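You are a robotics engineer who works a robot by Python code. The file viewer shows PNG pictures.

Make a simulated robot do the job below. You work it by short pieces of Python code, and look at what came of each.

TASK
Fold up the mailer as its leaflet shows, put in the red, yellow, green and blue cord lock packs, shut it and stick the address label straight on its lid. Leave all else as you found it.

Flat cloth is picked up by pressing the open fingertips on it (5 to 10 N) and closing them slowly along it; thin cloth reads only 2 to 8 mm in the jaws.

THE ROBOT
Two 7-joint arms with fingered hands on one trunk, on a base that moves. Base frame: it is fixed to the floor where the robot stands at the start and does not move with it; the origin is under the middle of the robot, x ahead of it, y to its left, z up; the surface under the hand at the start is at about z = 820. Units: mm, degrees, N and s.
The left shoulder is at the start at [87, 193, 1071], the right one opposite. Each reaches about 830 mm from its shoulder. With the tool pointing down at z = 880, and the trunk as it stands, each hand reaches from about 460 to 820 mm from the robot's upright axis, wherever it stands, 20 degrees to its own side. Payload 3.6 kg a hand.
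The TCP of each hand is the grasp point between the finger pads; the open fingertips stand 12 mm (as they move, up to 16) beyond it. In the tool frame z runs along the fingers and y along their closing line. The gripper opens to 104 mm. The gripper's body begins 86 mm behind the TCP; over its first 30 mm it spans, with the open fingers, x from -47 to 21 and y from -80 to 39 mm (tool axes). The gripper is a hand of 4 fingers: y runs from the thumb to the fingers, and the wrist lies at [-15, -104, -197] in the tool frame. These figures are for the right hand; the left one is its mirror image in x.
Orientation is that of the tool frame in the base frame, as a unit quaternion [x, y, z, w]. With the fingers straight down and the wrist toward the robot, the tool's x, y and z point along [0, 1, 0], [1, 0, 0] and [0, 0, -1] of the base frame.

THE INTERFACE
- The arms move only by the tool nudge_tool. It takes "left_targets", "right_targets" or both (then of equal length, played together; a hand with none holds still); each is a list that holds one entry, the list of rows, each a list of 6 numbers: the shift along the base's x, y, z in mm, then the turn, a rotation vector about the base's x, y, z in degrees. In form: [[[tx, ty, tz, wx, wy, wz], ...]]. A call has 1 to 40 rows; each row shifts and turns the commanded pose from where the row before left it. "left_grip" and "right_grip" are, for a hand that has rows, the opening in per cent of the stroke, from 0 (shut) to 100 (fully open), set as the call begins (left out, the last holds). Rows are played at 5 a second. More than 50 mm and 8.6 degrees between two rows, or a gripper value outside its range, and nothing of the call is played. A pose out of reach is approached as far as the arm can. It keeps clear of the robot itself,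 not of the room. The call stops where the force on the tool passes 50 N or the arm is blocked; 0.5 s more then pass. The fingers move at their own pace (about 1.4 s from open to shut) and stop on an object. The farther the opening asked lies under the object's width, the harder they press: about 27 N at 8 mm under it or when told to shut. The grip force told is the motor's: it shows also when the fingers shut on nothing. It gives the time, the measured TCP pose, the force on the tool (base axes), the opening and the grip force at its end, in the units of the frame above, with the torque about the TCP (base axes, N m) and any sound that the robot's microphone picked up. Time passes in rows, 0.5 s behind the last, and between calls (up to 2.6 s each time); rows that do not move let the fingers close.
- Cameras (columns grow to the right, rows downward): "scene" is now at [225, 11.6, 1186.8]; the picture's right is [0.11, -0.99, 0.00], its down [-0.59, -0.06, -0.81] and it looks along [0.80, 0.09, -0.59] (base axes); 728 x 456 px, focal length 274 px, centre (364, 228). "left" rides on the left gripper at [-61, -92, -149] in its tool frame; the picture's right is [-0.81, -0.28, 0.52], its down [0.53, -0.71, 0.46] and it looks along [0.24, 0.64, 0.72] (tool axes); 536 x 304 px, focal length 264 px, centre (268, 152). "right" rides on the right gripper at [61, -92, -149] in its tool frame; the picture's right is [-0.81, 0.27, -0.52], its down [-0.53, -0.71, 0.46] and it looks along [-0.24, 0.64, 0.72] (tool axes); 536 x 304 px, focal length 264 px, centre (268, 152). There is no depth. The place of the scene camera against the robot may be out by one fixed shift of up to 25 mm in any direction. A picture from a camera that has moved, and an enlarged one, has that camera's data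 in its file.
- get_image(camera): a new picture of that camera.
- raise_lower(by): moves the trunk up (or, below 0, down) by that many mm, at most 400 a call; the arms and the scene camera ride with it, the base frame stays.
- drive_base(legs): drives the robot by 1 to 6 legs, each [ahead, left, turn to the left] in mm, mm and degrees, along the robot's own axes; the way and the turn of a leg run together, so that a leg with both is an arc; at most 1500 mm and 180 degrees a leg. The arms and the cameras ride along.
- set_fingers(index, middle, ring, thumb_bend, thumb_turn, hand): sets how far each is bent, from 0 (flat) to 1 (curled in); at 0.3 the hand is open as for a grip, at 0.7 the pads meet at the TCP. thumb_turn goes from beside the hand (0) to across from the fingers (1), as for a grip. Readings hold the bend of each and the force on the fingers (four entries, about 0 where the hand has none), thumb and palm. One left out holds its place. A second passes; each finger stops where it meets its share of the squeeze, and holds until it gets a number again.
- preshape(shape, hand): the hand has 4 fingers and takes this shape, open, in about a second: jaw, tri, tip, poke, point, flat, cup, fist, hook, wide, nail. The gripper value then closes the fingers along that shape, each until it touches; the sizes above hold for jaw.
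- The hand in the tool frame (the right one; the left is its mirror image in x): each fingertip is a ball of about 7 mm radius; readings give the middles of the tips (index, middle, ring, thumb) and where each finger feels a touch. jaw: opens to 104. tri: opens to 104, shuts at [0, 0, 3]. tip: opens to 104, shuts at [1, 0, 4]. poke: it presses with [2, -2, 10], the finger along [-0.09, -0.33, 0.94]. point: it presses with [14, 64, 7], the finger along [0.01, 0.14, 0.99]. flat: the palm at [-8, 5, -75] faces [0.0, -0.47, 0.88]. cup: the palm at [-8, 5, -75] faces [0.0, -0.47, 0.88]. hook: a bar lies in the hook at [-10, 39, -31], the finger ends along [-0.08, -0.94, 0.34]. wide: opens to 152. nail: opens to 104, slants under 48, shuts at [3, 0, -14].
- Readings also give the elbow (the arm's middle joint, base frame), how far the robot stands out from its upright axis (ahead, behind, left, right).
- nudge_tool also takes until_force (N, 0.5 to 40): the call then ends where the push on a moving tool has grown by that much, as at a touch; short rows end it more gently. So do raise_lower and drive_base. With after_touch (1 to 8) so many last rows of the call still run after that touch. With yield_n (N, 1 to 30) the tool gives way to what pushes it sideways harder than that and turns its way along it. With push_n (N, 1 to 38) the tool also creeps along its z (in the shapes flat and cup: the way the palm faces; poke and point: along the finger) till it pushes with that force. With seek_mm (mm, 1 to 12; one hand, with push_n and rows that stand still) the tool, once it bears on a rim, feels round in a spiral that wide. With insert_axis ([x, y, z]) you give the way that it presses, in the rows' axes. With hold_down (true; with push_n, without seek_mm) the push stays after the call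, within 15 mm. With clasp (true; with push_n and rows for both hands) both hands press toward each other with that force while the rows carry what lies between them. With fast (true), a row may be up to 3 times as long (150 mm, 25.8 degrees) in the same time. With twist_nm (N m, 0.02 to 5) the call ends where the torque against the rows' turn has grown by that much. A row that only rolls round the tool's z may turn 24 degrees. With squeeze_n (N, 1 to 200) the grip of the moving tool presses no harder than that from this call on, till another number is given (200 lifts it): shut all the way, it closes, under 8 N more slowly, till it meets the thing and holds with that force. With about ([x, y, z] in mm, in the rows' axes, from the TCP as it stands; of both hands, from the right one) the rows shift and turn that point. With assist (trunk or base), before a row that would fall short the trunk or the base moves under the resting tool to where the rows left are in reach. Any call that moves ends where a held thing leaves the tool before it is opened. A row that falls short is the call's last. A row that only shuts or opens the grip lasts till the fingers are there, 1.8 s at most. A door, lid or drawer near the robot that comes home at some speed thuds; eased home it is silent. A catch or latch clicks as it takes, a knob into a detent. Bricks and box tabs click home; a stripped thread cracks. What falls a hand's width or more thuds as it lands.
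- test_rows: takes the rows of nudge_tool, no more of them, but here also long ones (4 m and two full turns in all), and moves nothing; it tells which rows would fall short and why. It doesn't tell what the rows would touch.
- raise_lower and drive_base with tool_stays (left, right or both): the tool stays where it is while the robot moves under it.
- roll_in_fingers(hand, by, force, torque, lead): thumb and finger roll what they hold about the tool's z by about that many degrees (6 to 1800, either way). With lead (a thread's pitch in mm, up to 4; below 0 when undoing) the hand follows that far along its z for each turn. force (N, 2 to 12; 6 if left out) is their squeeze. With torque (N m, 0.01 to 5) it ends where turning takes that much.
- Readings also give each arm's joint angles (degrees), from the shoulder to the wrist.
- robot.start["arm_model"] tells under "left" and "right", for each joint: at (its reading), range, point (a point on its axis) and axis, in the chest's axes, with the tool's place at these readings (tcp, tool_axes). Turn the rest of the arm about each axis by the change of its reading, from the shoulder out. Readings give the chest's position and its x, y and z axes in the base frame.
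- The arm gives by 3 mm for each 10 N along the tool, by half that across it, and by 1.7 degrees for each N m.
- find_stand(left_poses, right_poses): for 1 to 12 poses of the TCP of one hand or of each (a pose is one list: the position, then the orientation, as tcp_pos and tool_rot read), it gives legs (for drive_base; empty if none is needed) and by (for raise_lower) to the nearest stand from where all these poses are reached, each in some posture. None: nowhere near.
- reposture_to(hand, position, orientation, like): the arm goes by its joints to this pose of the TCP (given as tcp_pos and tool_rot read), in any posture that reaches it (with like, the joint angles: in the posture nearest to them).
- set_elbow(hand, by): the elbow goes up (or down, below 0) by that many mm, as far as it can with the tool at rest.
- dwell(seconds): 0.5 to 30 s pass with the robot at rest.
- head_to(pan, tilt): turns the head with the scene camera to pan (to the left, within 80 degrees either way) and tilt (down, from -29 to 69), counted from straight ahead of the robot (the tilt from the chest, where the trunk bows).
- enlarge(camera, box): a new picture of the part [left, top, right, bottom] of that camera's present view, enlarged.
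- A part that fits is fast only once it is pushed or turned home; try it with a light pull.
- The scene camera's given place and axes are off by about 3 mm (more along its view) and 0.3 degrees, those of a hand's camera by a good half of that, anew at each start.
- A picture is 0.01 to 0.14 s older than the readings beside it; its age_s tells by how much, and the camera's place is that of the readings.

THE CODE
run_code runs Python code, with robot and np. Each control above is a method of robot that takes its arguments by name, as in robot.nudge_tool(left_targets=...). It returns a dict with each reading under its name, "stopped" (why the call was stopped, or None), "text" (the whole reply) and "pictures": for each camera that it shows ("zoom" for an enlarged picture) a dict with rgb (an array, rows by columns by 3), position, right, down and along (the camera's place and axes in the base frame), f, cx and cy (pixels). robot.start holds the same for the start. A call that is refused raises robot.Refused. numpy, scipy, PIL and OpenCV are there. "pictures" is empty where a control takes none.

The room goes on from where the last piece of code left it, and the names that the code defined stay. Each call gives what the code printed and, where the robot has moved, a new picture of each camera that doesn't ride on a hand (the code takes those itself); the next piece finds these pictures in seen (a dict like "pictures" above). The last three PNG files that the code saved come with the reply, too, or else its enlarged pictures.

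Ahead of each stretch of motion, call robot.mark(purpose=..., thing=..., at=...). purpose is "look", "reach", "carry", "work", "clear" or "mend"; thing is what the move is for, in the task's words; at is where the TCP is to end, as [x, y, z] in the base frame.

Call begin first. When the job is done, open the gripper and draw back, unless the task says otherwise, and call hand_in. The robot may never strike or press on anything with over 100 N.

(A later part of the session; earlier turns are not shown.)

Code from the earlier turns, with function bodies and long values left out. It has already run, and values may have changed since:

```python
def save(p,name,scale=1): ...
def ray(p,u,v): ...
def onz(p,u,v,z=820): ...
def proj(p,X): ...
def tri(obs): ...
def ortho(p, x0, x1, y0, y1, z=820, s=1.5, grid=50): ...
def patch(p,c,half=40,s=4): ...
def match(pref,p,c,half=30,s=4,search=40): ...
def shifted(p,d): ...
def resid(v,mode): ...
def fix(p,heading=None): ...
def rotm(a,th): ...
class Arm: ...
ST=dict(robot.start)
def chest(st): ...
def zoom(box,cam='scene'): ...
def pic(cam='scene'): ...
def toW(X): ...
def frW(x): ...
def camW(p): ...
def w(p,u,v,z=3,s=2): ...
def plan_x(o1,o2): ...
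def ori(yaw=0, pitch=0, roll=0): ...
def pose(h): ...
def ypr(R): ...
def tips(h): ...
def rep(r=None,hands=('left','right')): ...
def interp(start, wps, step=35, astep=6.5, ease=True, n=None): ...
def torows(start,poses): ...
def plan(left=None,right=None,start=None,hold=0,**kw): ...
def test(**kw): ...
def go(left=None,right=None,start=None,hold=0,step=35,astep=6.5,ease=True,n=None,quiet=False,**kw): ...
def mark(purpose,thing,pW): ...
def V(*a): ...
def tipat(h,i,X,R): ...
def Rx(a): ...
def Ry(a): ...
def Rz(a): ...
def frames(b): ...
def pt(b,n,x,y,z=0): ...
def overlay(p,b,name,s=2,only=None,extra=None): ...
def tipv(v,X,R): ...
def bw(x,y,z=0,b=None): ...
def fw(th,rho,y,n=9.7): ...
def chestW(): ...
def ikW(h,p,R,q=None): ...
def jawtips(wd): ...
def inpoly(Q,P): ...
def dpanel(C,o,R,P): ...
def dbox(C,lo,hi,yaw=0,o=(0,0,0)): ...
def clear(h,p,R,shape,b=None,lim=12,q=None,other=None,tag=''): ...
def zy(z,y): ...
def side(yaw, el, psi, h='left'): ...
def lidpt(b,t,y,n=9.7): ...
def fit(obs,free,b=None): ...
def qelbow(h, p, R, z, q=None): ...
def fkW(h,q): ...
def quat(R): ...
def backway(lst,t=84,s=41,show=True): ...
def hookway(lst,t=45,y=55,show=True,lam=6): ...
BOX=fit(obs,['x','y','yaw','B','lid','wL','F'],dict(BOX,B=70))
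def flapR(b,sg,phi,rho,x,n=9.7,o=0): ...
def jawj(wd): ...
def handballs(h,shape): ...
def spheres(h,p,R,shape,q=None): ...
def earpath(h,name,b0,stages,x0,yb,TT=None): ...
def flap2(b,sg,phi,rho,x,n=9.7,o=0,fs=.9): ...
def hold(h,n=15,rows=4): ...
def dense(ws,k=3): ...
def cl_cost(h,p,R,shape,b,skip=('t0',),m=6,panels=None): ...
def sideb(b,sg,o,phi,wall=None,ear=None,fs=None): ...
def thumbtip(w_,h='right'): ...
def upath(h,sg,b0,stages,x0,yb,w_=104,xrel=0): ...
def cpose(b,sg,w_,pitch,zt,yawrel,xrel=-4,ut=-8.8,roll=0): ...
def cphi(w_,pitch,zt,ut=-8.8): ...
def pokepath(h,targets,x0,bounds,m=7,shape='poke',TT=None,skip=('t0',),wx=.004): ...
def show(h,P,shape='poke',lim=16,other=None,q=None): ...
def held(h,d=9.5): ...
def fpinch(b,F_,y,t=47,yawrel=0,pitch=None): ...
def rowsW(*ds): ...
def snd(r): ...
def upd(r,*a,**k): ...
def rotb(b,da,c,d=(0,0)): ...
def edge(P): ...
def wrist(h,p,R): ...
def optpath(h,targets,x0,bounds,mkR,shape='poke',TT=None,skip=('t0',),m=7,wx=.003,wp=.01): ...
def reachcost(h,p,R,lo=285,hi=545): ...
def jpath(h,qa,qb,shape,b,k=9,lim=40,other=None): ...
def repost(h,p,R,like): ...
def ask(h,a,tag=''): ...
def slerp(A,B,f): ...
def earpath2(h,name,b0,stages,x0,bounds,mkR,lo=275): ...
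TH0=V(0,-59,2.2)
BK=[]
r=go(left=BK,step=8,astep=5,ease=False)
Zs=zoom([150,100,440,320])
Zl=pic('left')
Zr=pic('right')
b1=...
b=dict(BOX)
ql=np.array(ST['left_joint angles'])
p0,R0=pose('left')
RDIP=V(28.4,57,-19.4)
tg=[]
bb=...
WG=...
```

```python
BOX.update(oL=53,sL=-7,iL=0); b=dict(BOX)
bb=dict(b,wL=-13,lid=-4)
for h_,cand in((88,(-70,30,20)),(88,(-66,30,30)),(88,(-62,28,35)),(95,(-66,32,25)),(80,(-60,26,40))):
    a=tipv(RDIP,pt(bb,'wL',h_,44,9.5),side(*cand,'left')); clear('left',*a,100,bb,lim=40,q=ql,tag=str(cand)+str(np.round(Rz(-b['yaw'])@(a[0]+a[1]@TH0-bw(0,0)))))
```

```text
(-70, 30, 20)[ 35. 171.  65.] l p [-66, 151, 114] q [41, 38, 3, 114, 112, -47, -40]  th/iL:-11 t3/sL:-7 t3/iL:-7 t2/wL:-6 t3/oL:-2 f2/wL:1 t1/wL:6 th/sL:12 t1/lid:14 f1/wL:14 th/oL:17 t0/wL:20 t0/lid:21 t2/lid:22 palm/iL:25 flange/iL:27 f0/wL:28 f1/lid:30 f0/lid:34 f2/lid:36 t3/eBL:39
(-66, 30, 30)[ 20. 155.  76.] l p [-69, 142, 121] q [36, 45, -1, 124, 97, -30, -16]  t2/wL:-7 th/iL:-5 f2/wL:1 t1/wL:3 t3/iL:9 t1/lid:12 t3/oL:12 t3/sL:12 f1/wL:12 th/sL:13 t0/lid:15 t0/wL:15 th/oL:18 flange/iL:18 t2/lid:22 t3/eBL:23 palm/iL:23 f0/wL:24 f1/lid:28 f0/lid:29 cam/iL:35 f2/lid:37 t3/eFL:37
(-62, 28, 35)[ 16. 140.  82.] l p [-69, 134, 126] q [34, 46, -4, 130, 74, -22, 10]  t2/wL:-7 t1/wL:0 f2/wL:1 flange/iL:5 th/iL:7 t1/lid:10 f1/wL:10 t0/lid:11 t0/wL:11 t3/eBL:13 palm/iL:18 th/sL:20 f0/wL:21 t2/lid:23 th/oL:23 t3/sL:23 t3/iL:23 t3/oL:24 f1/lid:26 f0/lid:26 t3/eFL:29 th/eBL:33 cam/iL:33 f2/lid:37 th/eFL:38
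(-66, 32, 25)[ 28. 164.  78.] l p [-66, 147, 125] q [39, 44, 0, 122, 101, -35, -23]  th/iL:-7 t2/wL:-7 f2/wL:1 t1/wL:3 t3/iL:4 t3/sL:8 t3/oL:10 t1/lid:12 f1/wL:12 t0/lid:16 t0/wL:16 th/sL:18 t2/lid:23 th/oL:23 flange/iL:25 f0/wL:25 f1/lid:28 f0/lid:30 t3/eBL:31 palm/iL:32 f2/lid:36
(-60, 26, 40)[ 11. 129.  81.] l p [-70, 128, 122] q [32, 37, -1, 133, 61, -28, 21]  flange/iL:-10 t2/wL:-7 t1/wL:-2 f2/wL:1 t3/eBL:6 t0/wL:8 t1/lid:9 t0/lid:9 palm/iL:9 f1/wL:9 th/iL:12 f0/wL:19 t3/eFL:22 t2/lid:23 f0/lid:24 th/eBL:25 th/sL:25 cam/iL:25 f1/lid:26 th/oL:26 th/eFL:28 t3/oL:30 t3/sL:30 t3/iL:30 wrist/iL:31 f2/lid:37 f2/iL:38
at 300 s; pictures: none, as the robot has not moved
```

```python
RT=V(28,9,-0.5)
tg=[]
for wl,ld in((34,1),(10,-1),(-12,-4)):
    bb=dict(b,wL=wl,lid=ld); tg.append((pt(bb,'wL',92,50,8.6),bb))
WG=optpath('left',tg,[-64,52,0],[(-80,-52),(35,65),(-15,20)],lambda v: ori(*v),shape=4,TT=RT,skip=('t2',),m=8)
show('left',WG,shape=4,q=ql,lim=22)
# way out from under the flap
n_=Rz(b['yaw'])@V(0,1,0); T0=p0+R0@TH0
O1=tipv(TH0,T0+n_*40+V(0,0,30),ori(-73,68,0)); O2=tipv(TH0,T0+n_*82+V(0,0,66),ori(-72,62,0))
q=ql
for a in dense([(p0,R0),O1,O2],2): q=clear('left',*a,100,b,lim=22,q=q)
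O3=(O2[0]+V(5,-10,18),ori(-70,58,0)); print(O2[0],O3[0])
for a in dense([O3,WG[0][0]],3): q=clear('left',*a,4,b,lim=22,q=q)
# direct roll: fingertips on the flap's outer face
def fpose(b,o,phi,rho,w_,pitch,yawrel,x=-8):
    bb=sideb(b,1,o,phi,ear=88,fs=.9); R=ori(b['yaw']-yawrel,pitch,0)
    return tipv(V(2,w_/2+7,3.5),pt(bb,'iL',x,rho,-8.6),R),bb
b3=dict(b,wL=14)
for o,phi,rho,w_,pi_,yr in((53,-7,48,30,70,80),(65,-3,46,30,70,80),(78,2,44,50,72,80),(90,8,42,50,73,80),(91,25,40,50,70,80),(91,45,39,50,58,81),(91,70,40,50,40,82)):
    a,bb=fpose(b3,o,phi,rho,w_,pi_,yr); q=clear('left',*a,w_,bb,lim=24,q=q,tag=str((o,phi))+str(np.round(Rz(-b['yaw'])@(a[0]+a[1]@V(0,-w_/2-7,2.2)-bw(0,0)))))
```

```text
[-60.  46.  18.][-62. 149. 171.] l p [-86, 141, 156] q [47, 48, 2, 129, 94, -48, -42]  t2/wL:2 f2/wL:7 t1/wL:16 t3/wL:18 th/wL:21 f1/wL:22
[-61.  48.  14.][-42. 162. 169.] l p [-67, 155, 156] q [50, 47, 1, 122, 101, -51, -46]  t2/wL:2 f2/wL:8 t1/wL:15
[-62.  48.  10.][-19. 168. 165.] l p [-45, 161, 153] q [55, 45, -1, 115, 104, -53, -49]  t2/wL:2 f2/wL:9 t1/wL:12 f1/wL:21
 l p [-127, 167, 120] q [36, 29, 14, 112, 129, -68, -67]  t3/iL:4 t3/sL:11 th/iL:12 t3/oL:15
 l p [-129, 185, 135] q [37, 32, 16, 112, 130, -69, -64]  t3/iL:8 th/iL:16
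 l p [-131, 204, 152] q [38, 36, 18, 112, 131, -69, -60]  t3/iL:11 th/iL:21
 l p [-132, 222, 168] q [39, 40, 21, 112, 131, -70, -56]  t3/iL:21
[-132.2  221.7  168.3] [-127.2  211.7  186.3]
 l p [-113, 188, 176] q [42, 46, 15, 121, 119, -59, -50]  
 l p [-100, 165, 166] q [44, 48, 9, 125, 109, -52, -48]  t2/wL:10 f2/wL:16
 l p [-86, 141, 156] q [47, 50, 0, 129, 95, -46, -42]  t2/wL:8 f2/wL:15
(53, -7)[-13. 226.  54.] l p [-146, 212, 75] q [28, 33, 16, 104, 139, -74, -79]  f0/iL:-3 t0/iL:-2 f1/iL:-1 t1/iL:0 f2/iL:1 t2/iL:3 wrist/table:8
(65, -3)[-13. 201.  71.] l p [-143, 187, 92] q [29, 33, 14, 109, 137, -69, -76]  t0/iL:-2 t1/iL:0 f0/iL:2 f1/iL:4 t2/iL:6 f2/iL:8 wrist/table:19
(78, 2)[-14. 174.  62.] l p [-140, 158, 94] q [30, 30, 10, 111, 135, -65, -77]  t0/iL:-2 t1/iL:1 t2/iL:7 f0/iL:9 wrist/table:10 f1/iL:12 f2/iL:17
(90, 8)[-13. 142.  65.] l p [-136, 127, 96] q [32, 28, 6, 113, 132, -62, -77]  t0/iL:-2 t1/iL:1 wrist/table:6 t2/iL:7 t3/eFL:11 t3/oL:11 f0/iL:13 t3/sL:15 f1/iL:16 t3/iL:19 f2/iL:22
(91, 25)[-14. 130.  62.] l p [-134, 114, 93] q [33, 29, 4, 115, 129, -59, -74]  t0/iL:-2 t3/eFL:-1 t3/oL:0 t1/iL:0 t2/iL:7 t3/sL:10 wrist/table:14 f0/iL:15 t3/iL:16 f1/iL:17 t3/eBL:19 th/eFL:20 th/oL:20 f2/iL:23
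(91, 45)[-15. 128.  61.] l p [-134, 105, 89] q [36, 38, -1, 119, 121, -54, -64]  t3/eFL:-3 t3/oL:-2 t0/iL:-2 t1/iL:0 t2/iL:6 t3/sL:11 t3/iL:16 f0/iL:16 th/eFL:17 th/oL:18 f1/iL:18 t3/eBL:20 th/sL:22 f2/iL:23
(91, 70)[-17. 129.  61.] l p [-133, 98, 83] q [49, 50, -13, 124, 107, -52, -44]  t3/eFL:-2 t3/oL:-2 t1/iL:-1 t0/iL:-1 t2/iL:4 t3/sL:11 th/eFL:15 th/oL:16 t3/iL:16 f0/iL:16 f1/iL:17 th/sL:19 t3/eBL:22 f2/iL:22
at 300 s; pictures: none, as the robot has not moved
```

```python
mark('mend','mailer lid left wing',WG[-1][0][0])
r=go(left=[O1,O2],step=20,ease=False,quiet=True)
r=go(left=[O3,WG[0][0]],n=8,left_grip=4,squeeze_n=200,start={'left':O2})
r=go(left=[WG[1][0],WG[2][0]],step=10,astep=5); print(r.get('left_touch')); rep(None,['right'])
bb=WG[2][1]
Zs=zoom([150,40,440,300]); overlay(Zs,bb,'a.png',extra=tips('left'))
Zl=pic('left'); overlay(Zl,bb,'c.png',extra=tips('left'))
```

```text
t 303.5 stopped: None {'right_still pressing with': 18, 'right_touch': [[3.4, 8.6, 11.0], None, None, None], "left joints allow a turn about the tool's z of": [190.0, -40.0]}
  left p [-86.8 141.9 158.8] ypr [-60.   46.1  17.6] F [-0.2 -0.6  0.2] w 5.9 ff [0.1, 0.0, 0.0, 0.0, 0.0, 0.0] q [48, 50, 0, 129, 95, -46, -41]
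     tips [[-88.7, 132.8, 160.2], [-75.5, 140.1, 165.6], [-62.6, 147.2, 173.5], [-88.6, 146.4, 151.4]]
t 305.4 stopped: None {'left_touch': [None, None, [31.2, 7.5, 8.2], None], 'right_still pressing with': 18, 'right_touch': [[3.6, 8.4, 11.8], None, None, None], "left joints allow a turn about the tool's z of": [160.0, -120.0]}
  left p [-43.5 159.9 151.4] ypr [-61.4  48.2  11. ] F [-1.7 -0.1 -0.1] w 3.8 ff [0.0, 0.0, 1.4, 0.0, 0.0, 0.1] q [55, 46, -3, 115, 105, -52, -49]
     tips [[-45.0, 149.3, 154.3], [-30.5, 156.3, 157.8], [-18.5, 167.3, 163.7], [-44.3, 164.4, 142.0]]
[None, None, [31.2, 7.5, 8.2], None]
  right p [-101.7  -19.1   11.6] ypr [65.7 11.9 -0.2] F [ 1.9 -2.1 17.3] w 0.0 ff [17.6, 0.0, 0.0, 0.0, 0.1, 0.0] q [102, 52, -77, 121, 76, -44, 0]
     tips [[-101.9, -14.6, 8.4], [-99.3, -35.5, 57.2], [-86.4, -45.4, 65.5], [-111.5, -27.0, 51.7]]
at 305 s; pictures: scene, a.png, c.png
```

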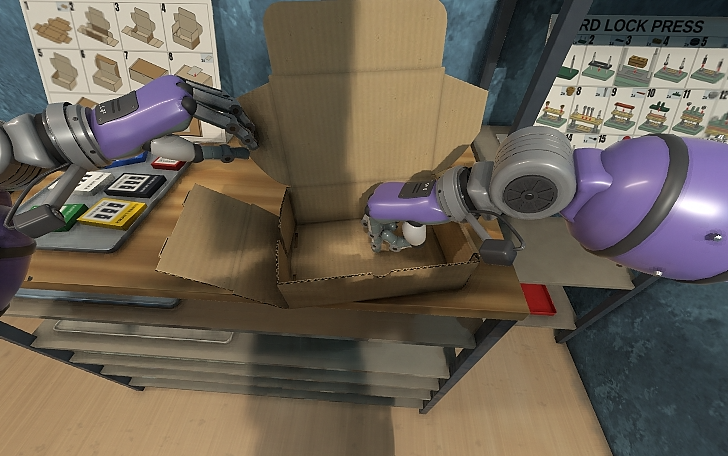

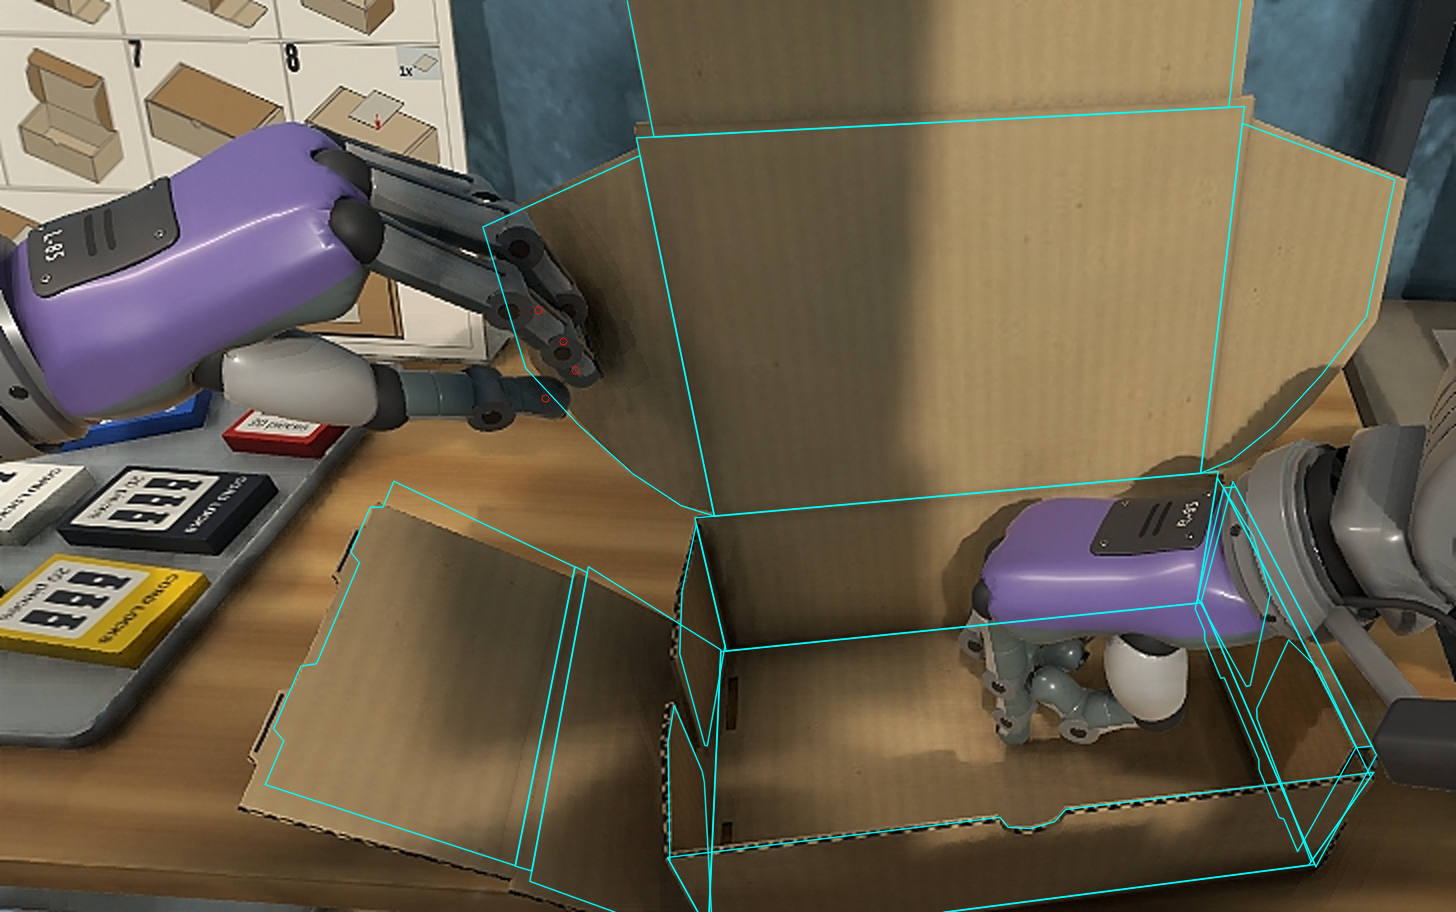

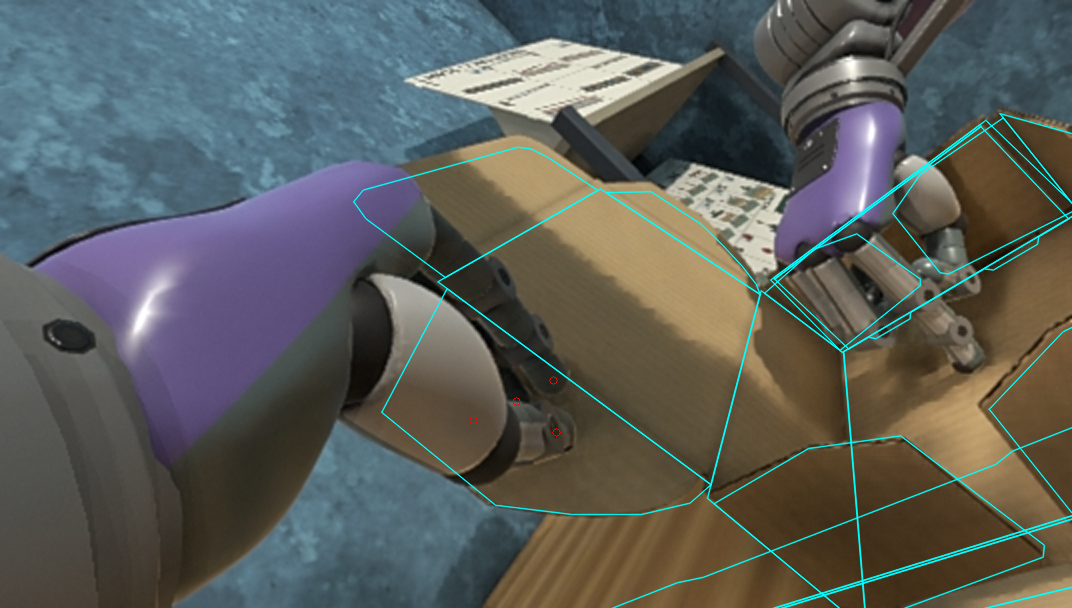

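```python
BOX.update(oL=47,sL=-7,iL=0,wL=14); b=dict(BOX); b3=dict(b)
DR=[]; q=ql
for o,phi,rho,w_,pi_,yr in((50,-7,52,40,70,72),(65,-3,48,40,70,72),(78,2,44,40,71,73),(90,8,42,40,72,74),(91,25,38,40,68,76)):
    a,bb=fpose(b3,o,phi,rho,w_,pi_,yr,-22); DR.append((a,bb)); q=clear('left',*a,w_,bb,lim=24,q=q,tag=str((o,phi))+str(np.round(Rz(-b['yaw'])@(a[0]+a[1]@V(0,-w_/2-7,2.2)-bw(0,0)))))
a0=DR[0][0]
WO=[WG[1][0],(V(-92,165,165),ori(-62,50,14)),(V(-140,240,168),ori(-64,58,4)),(V(-170,278,120),ori(-65,66,0)),(a0[0]+n_*48+V(0,0,4),a0[1]),(a0[0]+n_*18+V(0,0,-6),a0[1])]
print()
for a in dense(WO[1:],2): q=clear('left',*a,40,b,lim=22,q=q)
test(left=WO+[d[0] for d in DR],step=45,astep=8)
```

```text
(50, -7)[-30. 236.  42.] l p [-163, 218, 68] q [21, 25, 25, 112, 132, -72, -77]  f0/iL:-5 t0/iL:-3 f1/iL:-1 t1/iL:0 f2/iL:4 t2/iL:4
(65, -3)[-30. 204.  63.] l p [-159, 187, 89] q [22, 25, 22, 118, 129, -66, -73]  t0/iL:-3 t1/iL:1 f0/iL:1 f1/iL:6 t2/iL:9 f2/iL:11
(78, 2)[-29. 171.  72.] l p [-155, 155, 99] q [24, 24, 17, 121, 126, -62, -71]  t0/iL:-3 t1/iL:2 f0/iL:6 t2/iL:10 f1/iL:11 f2/iL:18
(90, 8)[-29. 140.  75.] l p [-150, 124, 101] q [26, 22, 12, 122, 123, -59, -71]  t0/iL:-3 t1/iL:1 t3/oL:8 t3/eFL:9 t3/sL:9 t2/iL:10 t3/iL:11 f0/iL:11 f1/iL:16 f2/iL:23
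(91, 25)[-29. 129.  71.] l p [-149, 111, 97] q [28, 25, 9, 122, 120, -58, -68]  t0/iL:-3 t3/eFL:-2 t3/oL:-1 t1/iL:1 t3/sL:2 t3/iL:8 t2/iL:9 f0/iL:14 f1/iL:17 th/eFL:19 th/oL:19 th/sL:20

 l p [-116, 202, 166] q [37, 45, 19, 122, 118, -59, -54]  
 l p [-140, 240, 168] q [31, 42, 29, 119, 127, -65, -56]  
 l p [-155, 259, 144] q [27, 37, 32, 115, 131, -71, -61]  
 l p [-170, 278, 120] q [24, 33, 35, 111, 135, -76, -66]  
 l p [-170, 272, 96] q [23, 30, 33, 109, 135, -78, -70]  
 l p [-169, 266, 72] q [23, 26, 32, 106, 135, -80, -75]  t0/iL:21
 l p [-168, 251, 67] q [23, 25, 30, 107, 133, -78, -75]  t0/iL:12 f0/iL:15 t1/iL:16
 l p [-166, 236, 62] q [23, 24, 28, 109, 132, -77, -76]  f0/iL:4 t0/iL:5 f1/iL:9 t1/iL:9 t2/iL:14 f2/iL:16
every row is in reach
left fingertips at the last pose, as now bent (base frame): [[288.0, -464.0, 923.0], [305.0, -460.0, 923.0], [321.0, -453.0, 924.0], [293.0, -455.0, 905.0]]
at 305 s; pictures: scene
```

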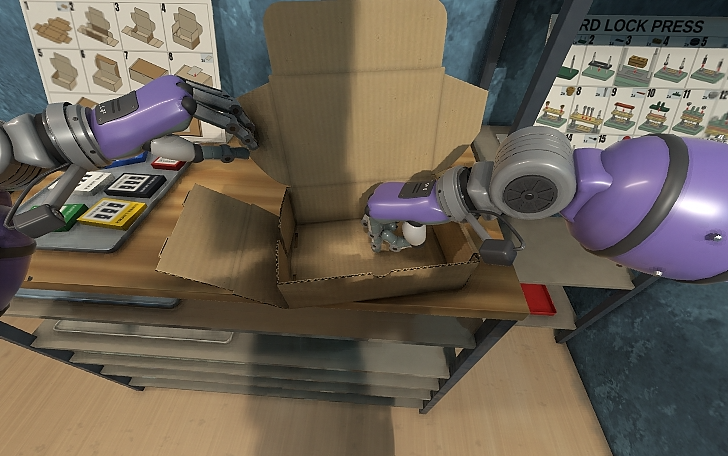

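```python
DR=[]; q=ql
for o,phi,rho,w_,pi_,yr in((50,-7,52,50,70,72),(65,-3,47,50,70,72),(78,2,42,50,71,73),(90,8,38,50,72,74),(91,25,36,50,69,76)):
    a,bb=fpose(b3,o,phi,rho,w_,pi_,yr,-22); DR.append((a,bb)); q=clear('left',*a,w_,bb,lim=24,q=q,tag=str((o,phi))+str(np.round(Rz(-b['yaw'])@(a[0]+a[1]@V(0,-w_/2-7,2.2)-bw(0,0)))))
a0=DR[0][0]
WO=[WG[1][0],(V(-92,165,167),ori(-62,50,14)),(V(-140,242,170),ori(-64,58,4)),(V(-170,282,118),ori(-65,66,0)),(a0[0]+n_*48+V(0,0,4),a0[1]),(a0[0]+n_*18+V(0,0,-5),a0[1])]
mark('reach','mailer left inner flap',WO[-1][0])
r=go(left=WO[:2],step=16,quiet=True,ease=False)
r=go(left=WO[2:],step=26,left_grip=50/1.04,start={'left':WO[1]})
Zs=zoom([150,40,440,300]); overlay(Zs,b,'a.png',extra=tips('left'))
Zr=pic('right'); overlay(Zr,b,'b.png',extra=tips('left'))
```

```text
(50, -7)[-31. 239.  33.] l p [-164, 220, 64] q [21, 25, 25, 111, 133, -72, -77]  f0/iL:-4 t0/iL:-3 f1/iL:0 t1/iL:1 f2/iL:5 t2/iL:5 th/table:24
(65, -3)[-31. 207.  53.] l p [-160, 188, 84] q [22, 25, 22, 117, 129, -66, -74]  t0/iL:-3 t1/iL:1 f0/iL:2 f1/iL:7 t2/iL:9 f2/iL:12
(78, 2)[-30. 174.  61.] l p [-155, 156, 92] q [24, 23, 17, 120, 126, -63, -72]  t0/iL:-3 t1/iL:2 f0/iL:7 t2/iL:10 f1/iL:12 f2/iL:19
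(90, 8)[-30. 143.  61.] l p [-151, 126, 92] q [25, 21, 12, 121, 124, -60, -73]  t0/iL:-3 t1/iL:1 t2/iL:10 f0/iL:11 t3/oL:12 t3/eFL:13 f1/iL:16 t3/sL:18 t3/iL:22 f2/iL:24
(91, 25)[-30. 133.  59.] l p [-149, 113, 90] q [27, 23, 9, 121, 121, -59, -70]  t0/iL:-3 t1/iL:1 t3/eFL:2 t3/oL:2 t2/iL:9 t3/sL:14 f0/iL:14 f1/iL:18 t3/iL:20 th/eFL:22 th/oL:22
t 309.2 stopped: None {'right_still pressing with': 18, 'right_touch': [[4.4, 8.2, 11.8], None, None, None], "left joints allow a turn about the tool's z of": [130.0, -80.0]}
  left p [-167.1  236.2   55.9] ypr [-65.   70.1  -0.4] F [-1.1 -0.3  0.4] w 47.9 ff [0.0, 0.0, 0.2, 0.0, 0.0, 0.0] q [22, 24, 28, 108, 132, -78, -77]
     tips [[-165.9, 220.4, 84.5], [-150.3, 227.9, 84.3], [-137.8, 237.7, 85.1], [-171.5, 243.9, 23.6]]
at 309 s; pictures: scene, a.png, b.png
```

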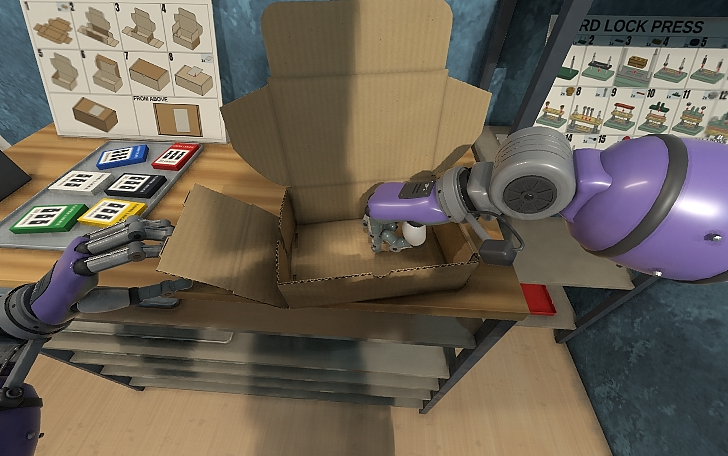

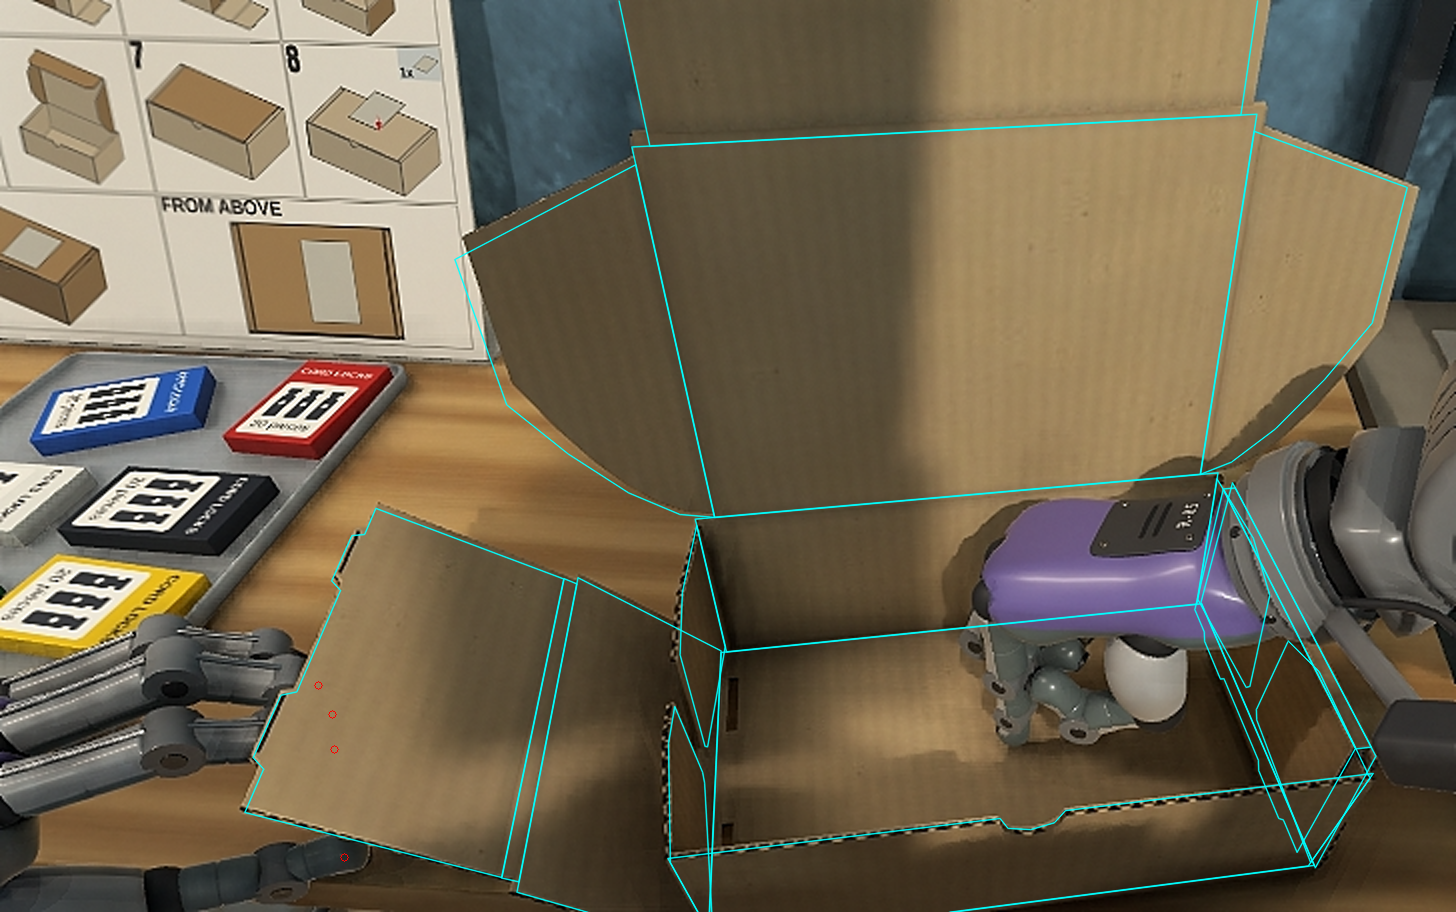

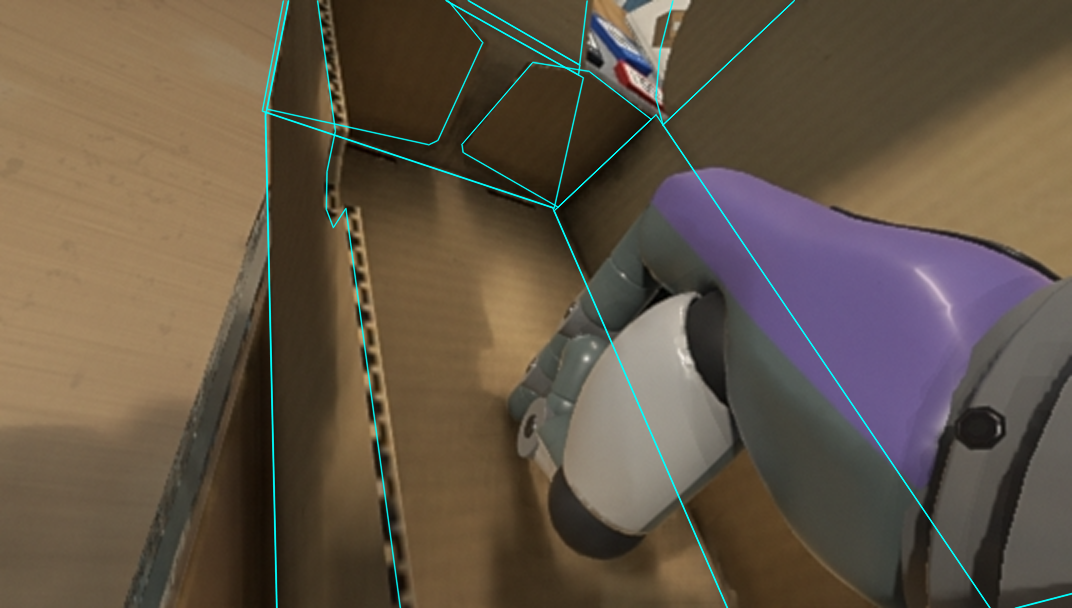

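```python
BOX.update(wL=5); b=dict(BOX)
mark('work','mailer left side wall',DR[-1][0][0])
r=go(left=[d[0] for d in DR],step=10,astep=5,ease=False); print(r.get('left_touch')); rep(None,['right'])
bb=dict(DR[-1][1],wL=5)
Zs=zoom([180,100,440,320]); overlay(Zs,bb,'a.png',extra=tips('left'))
Zr=pic('right'); overlay(Zr,bb,'b.png',extra=tips('left'))
```

```text
t 312.4 stopped: None {'left_touch': [[-10.8, 33.5, 12.0], None, None, None], 'right_still pressing with': 18, 'right_touch': [[3.6, 8.3, 10.5], None, None, None], "left joints allow a turn about the tool's z of": [150.0, -40.0]}
  left p [-146.8  115.5   89.8] ypr [-68.4  69.3  -0.1] F [0.3 1.2 0.5] w 50.2 ff [0.9, 0.0, 0.0, 0.0, 0.0, 0.0] q [28, 20, 12, 121, 119, -62, -68]
     tips [[-146.5, 99.2, 118.2], [-130.5, 105.8, 118.0], [-117.4, 114.8, 119.0], [-150.7, 123.9, 57.6]]
[[-10.8, 33.5, 12.0], None, None, None]
  right p [-101.8  -19.2   11.6] ypr [65.7 11.9 -0.2] F [ 1.  -1.8 17.8] w 0.0 ff [17.5, 0.1, 0.0, 0.0, 0.0, 0.0] q [102, 52, -77, 121, 76, -44, 0]
     tips [[-102.0, -14.6, 8.4], [-99.4, -35.5, 57.2], [-86.5, -45.5, 65.5], [-111.6, -27.0, 51.7]]
at 312 s; pictures: scene, a.png, b.png
```

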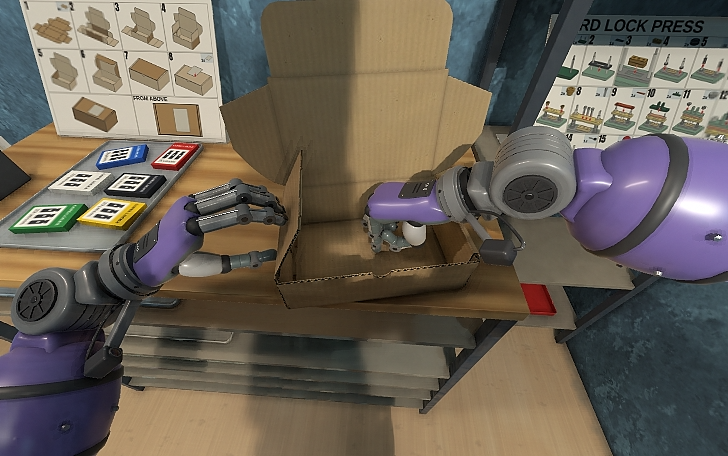

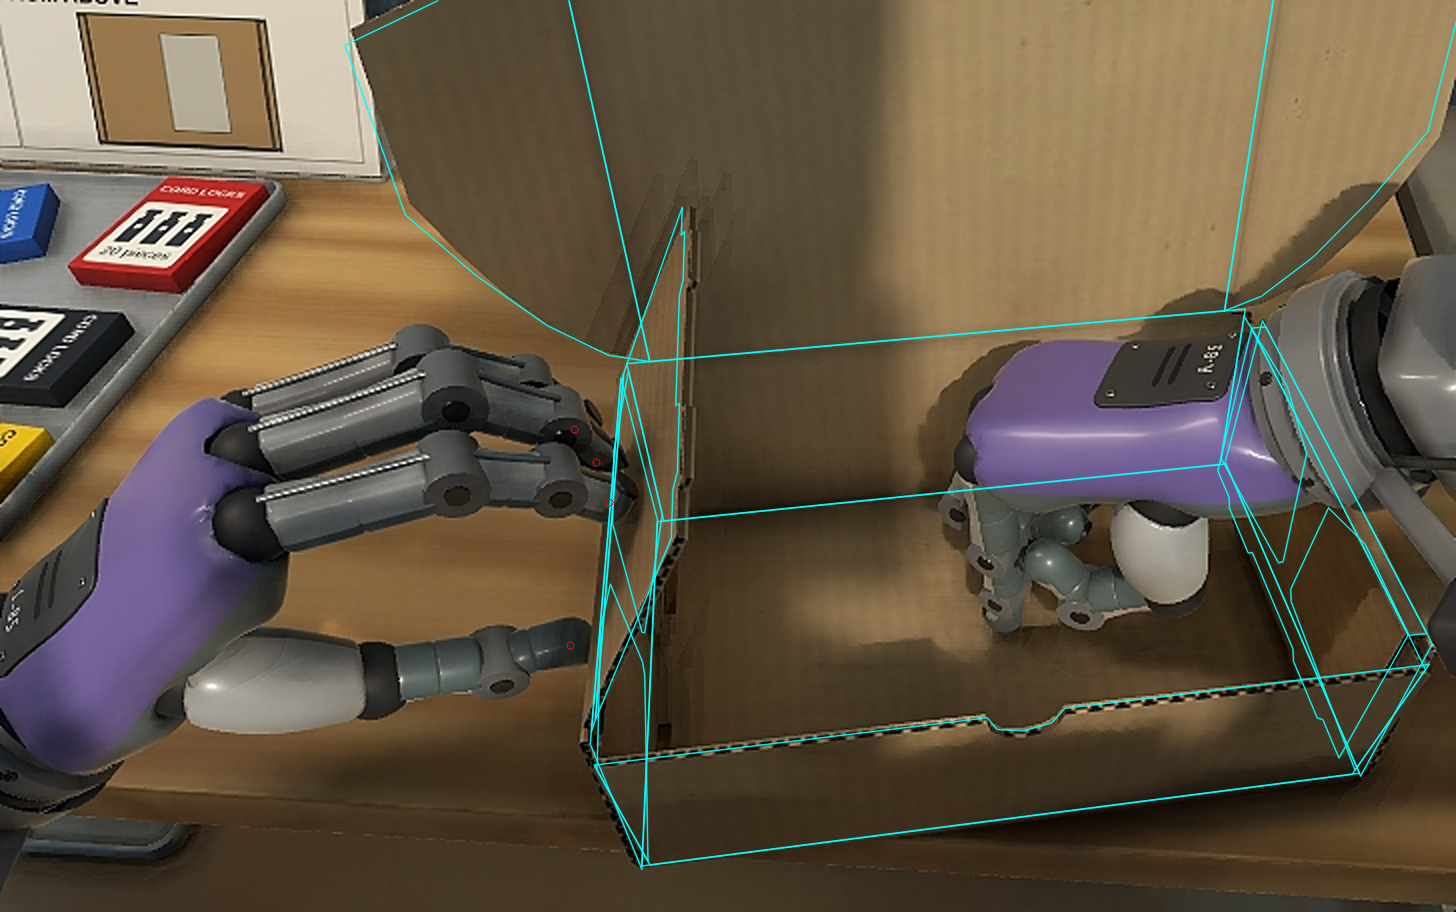

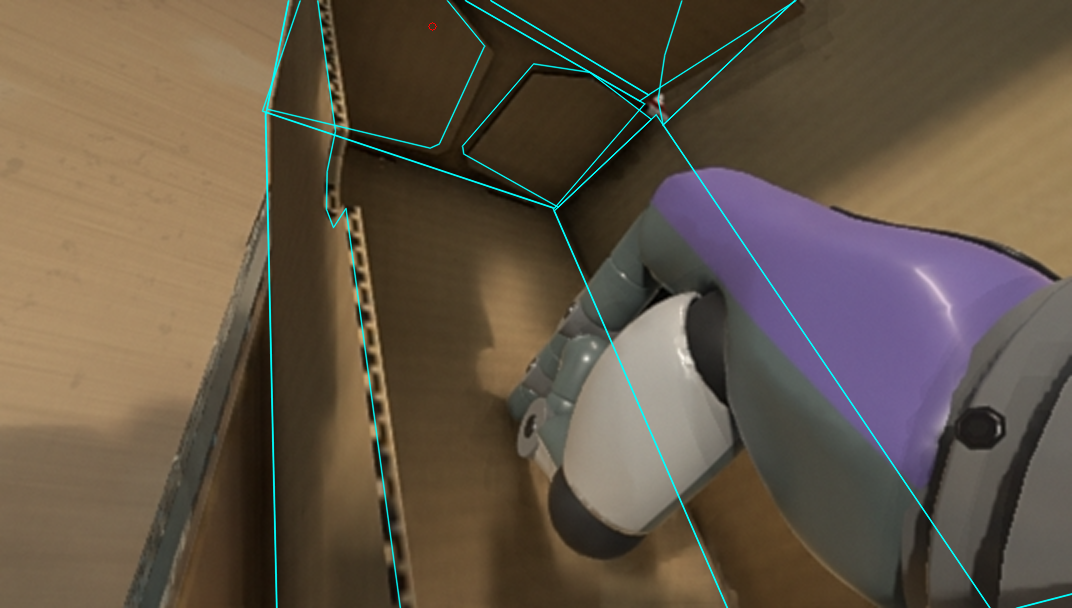

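```python
C=[cpose(b,1,50,p_,z_,y_,x_,-8.5) for p_,z_,y_,x_ in((57,57,78,-26),(42,58,81,-22),(27,59,84,-18))]
mark('work','mailer left inner flap',C[-1][0])
r=go(left=C,step=7,astep=4,ease=False); print(r.get('left_touch')); rep(None,['right'])
bb=sideb(b,1,90,88,ear=90)
Zs=zoom([220,150,440,320]); overlay(Zs,bb,'a.png',extra=tips('left'))
Zr=pic('right'); overlay(Zr,bb,'b.png',extra=tips('left'))
```

```text
t 315.1 stopped: None {'left_touch': [None, [9.3, 30.7, 12.4], None, None], 'right_still pressing with': 18, 'right_touch': [[4.5, 7.8, 10.3], None, None, None], "left joints allow a turn about the tool's z of": [170.0, -50.0]}
  left p [-134.9   94.6   77.8] ypr [-76.6  26.9   0.1] F [-0.6  1.3  2.3] w 50.4 ff [0.0, 2.3, 0.1, 0.0, 0.2, 0.0] q [58, 43, -14, 125, 93, -70, -30]
     tips [[-134.2, 64.1, 88.5], [-116.7, 68.0, 88.6], [-102.1, 73.4, 91.8], [-141.9, 122.3, 60.3]]
[None, [9.3, 30.7, 12.4], None, None]
  right p [-101.7  -19.    11.6] ypr [65.7 11.9 -0.2] F [ 0.6 -1.9 17.6] w 0.0 ff [17.6, 0.1, 0.0, 0.0, 0.0, 0.0] q [102, 52, -77, 121, 76, -44, 0]
     tips [[-101.9, -14.5, 8.4], [-99.3, -35.4, 57.2], [-86.4, -45.3, 65.5], [-111.5, -26.9, 51.7]]
at 315 s; pictures: scene, a.png, b.png
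```

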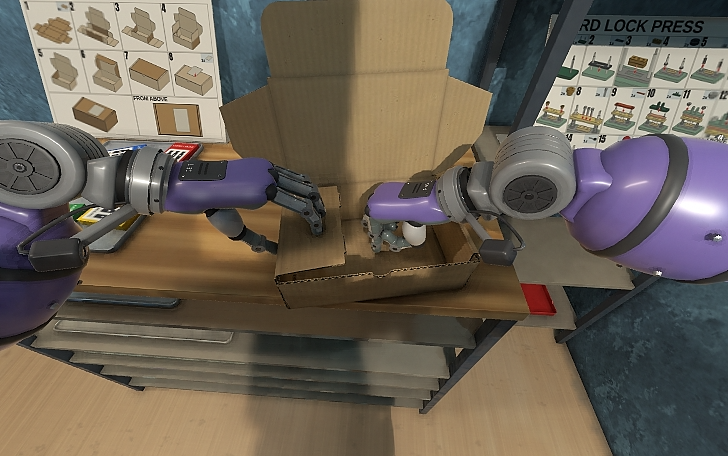

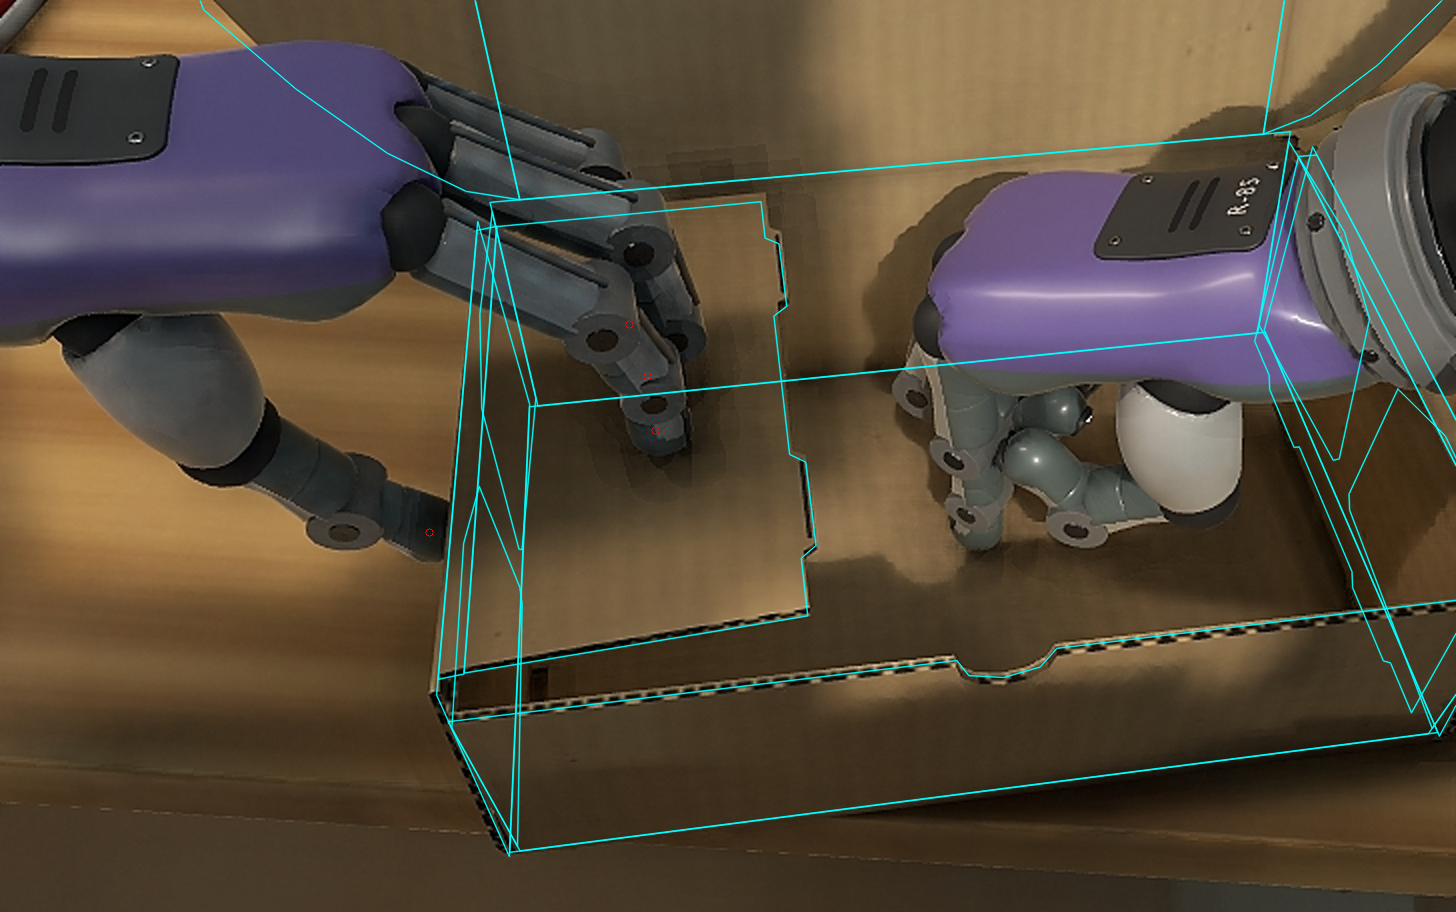

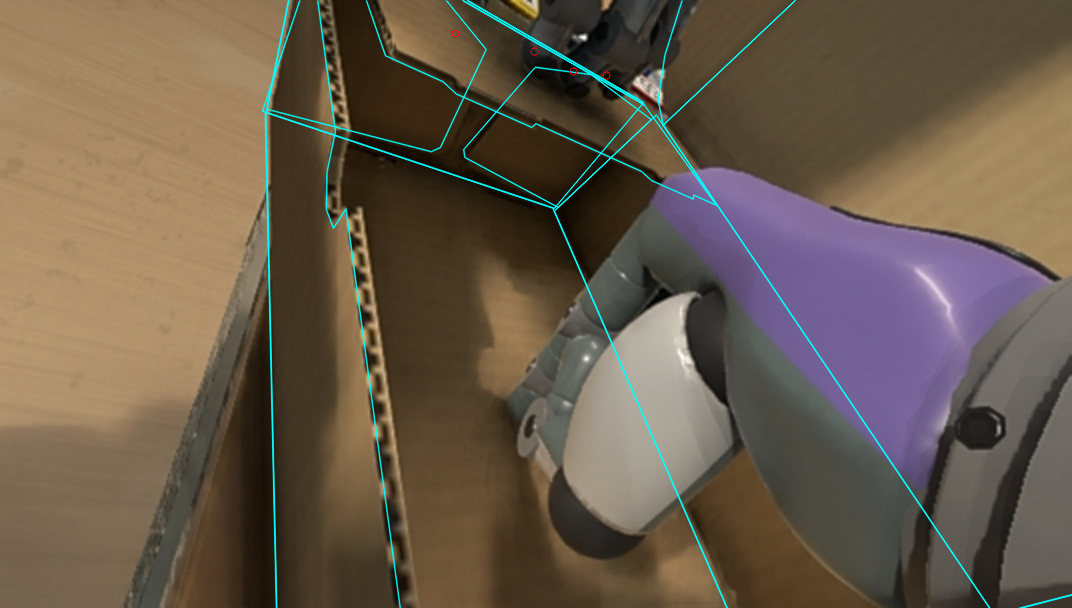

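```python
r=go(left=[cpose(b,1,50,18,58,86,-15,-8),cpose(b,1,50,9,55,87,-12,-7.8)],step=7,astep=4,ease=False,squeeze_n=25); print(r.get('left_touch'))
if max(ST['left_finger forces'])<7:
    r=go(left=[cpose(b,1,34,8,41,88,-12,-7.8)],n=3,ease=False,left_grip=34/1.04); print(r.get('left_touch'))
if max(ST['left_finger forces'])<7:
    r=go(left=[cpose(b,1,19,7,29,89,-12,-7.8)],n=3,ease=False,left_grip=19/1.04); print(r.get('left_touch'))
bb=sideb(b,1,90,170,ear=90)
Zs=zoom([250,170,400,320]); overlay(Zs,bb,'a.png',extra=tips('left'),only=['base','oL','F'])
Zr=robot.enlarge(camera='right',box=[140,0,360,125])['pictures']['zoom']; overlay(Zr,bb,'b.png',extra=tips('left'),only=['base'])
```

```text
t 316.6 stopped: None {'left_touch': [None, [16.1, 31.3, 12.7], None, [-0.2, -27.6, 3.7]], 'right_still pressing with': 18, 'right_touch': [[4.2, 8.7, 10.9], None, None, None], "left joints allow a turn about the tool's z of": [170.0, -160.0]}
  left p [-131.3   89.    62.2] ypr [-79.5   8.9  -0.1] F [-2.2 -0.1  3.8] w 50.7 ff [0.0, 2.4, 0.0, 0.0, 1.3, 0.0] q [75, 40, -28, 122, 85, -84, -20]
     tips [[-131.9, 56.8, 63.2], [-113.8, 57.8, 63.5], [-99.1, 63.4, 66.7], [-137.1, 121.5, 53.8]]
[None, [16.1, 31.3, 12.7], None, [-0.2, -27.6, 3.7]]
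t 317.7 stopped: None {'left_touch': [[-8.0, 23.1, 8.0], [10.1, 22.3, 7.2], None, [-0.9, -18.7, 2.8]], 'right_still pressing with': 18, 'right_touch': [[4.1, 8.3, 11.7], None, None, None], "left joints allow a turn about the tool's z of": [170.0, -160.0]}
  left p [-129.5   98.8   47.5] ypr [-80.8   8.    0.2] F [-1.8 -2.2  1.1] w 40.3 ff [2.4, 0.3, 0.1, 0.0, 0.8, 0.0] q [73, 42, -28, 120, 86, -83, -24]
     tips [[-132.5, 71.0, 46.9], [-113.5, 72.0, 47.9], [-97.7, 76.2, 51.3], [-135.1, 122.2, 42.1]]
[[-8.0, 23.1, 8.0], [10.1, 22.3, 7.2], None, [-0.9, -18.7, 2.8]]
t 318.9 stopped: None {'left_touch': [[-6.1, 13.4, 4.4], None, None, [-0.5, -10.4, 2.4]], 'right_still pressing with': 18, 'right_touch': [[3.9, 7.9, 10.5], None, None, None], "left joints allow a turn about the tool's z of": [170.0, -160.0]}
  left p [-131.1  105.6   32.3] ypr [-81.4   6.9   0.3] F [-0.4  2.7  4.8] w 29.0 ff [3.7, 0.1, 0.0, 0.0, 6.1, 0.0] q [71, 42, -28, 120, 85, -83, -27]
     tips [[-134.5, 87.1, 31.3], [-117.7, 87.5, 31.3], [-100.7, 86.2, 35.4], [-133.9, 122.0, 29.0]]
[[-6.1, 13.4, 4.4], None, None, [-0.5, -10.4, 2.4]]
at 319 s; pictures: scene, a.png, b.png
```

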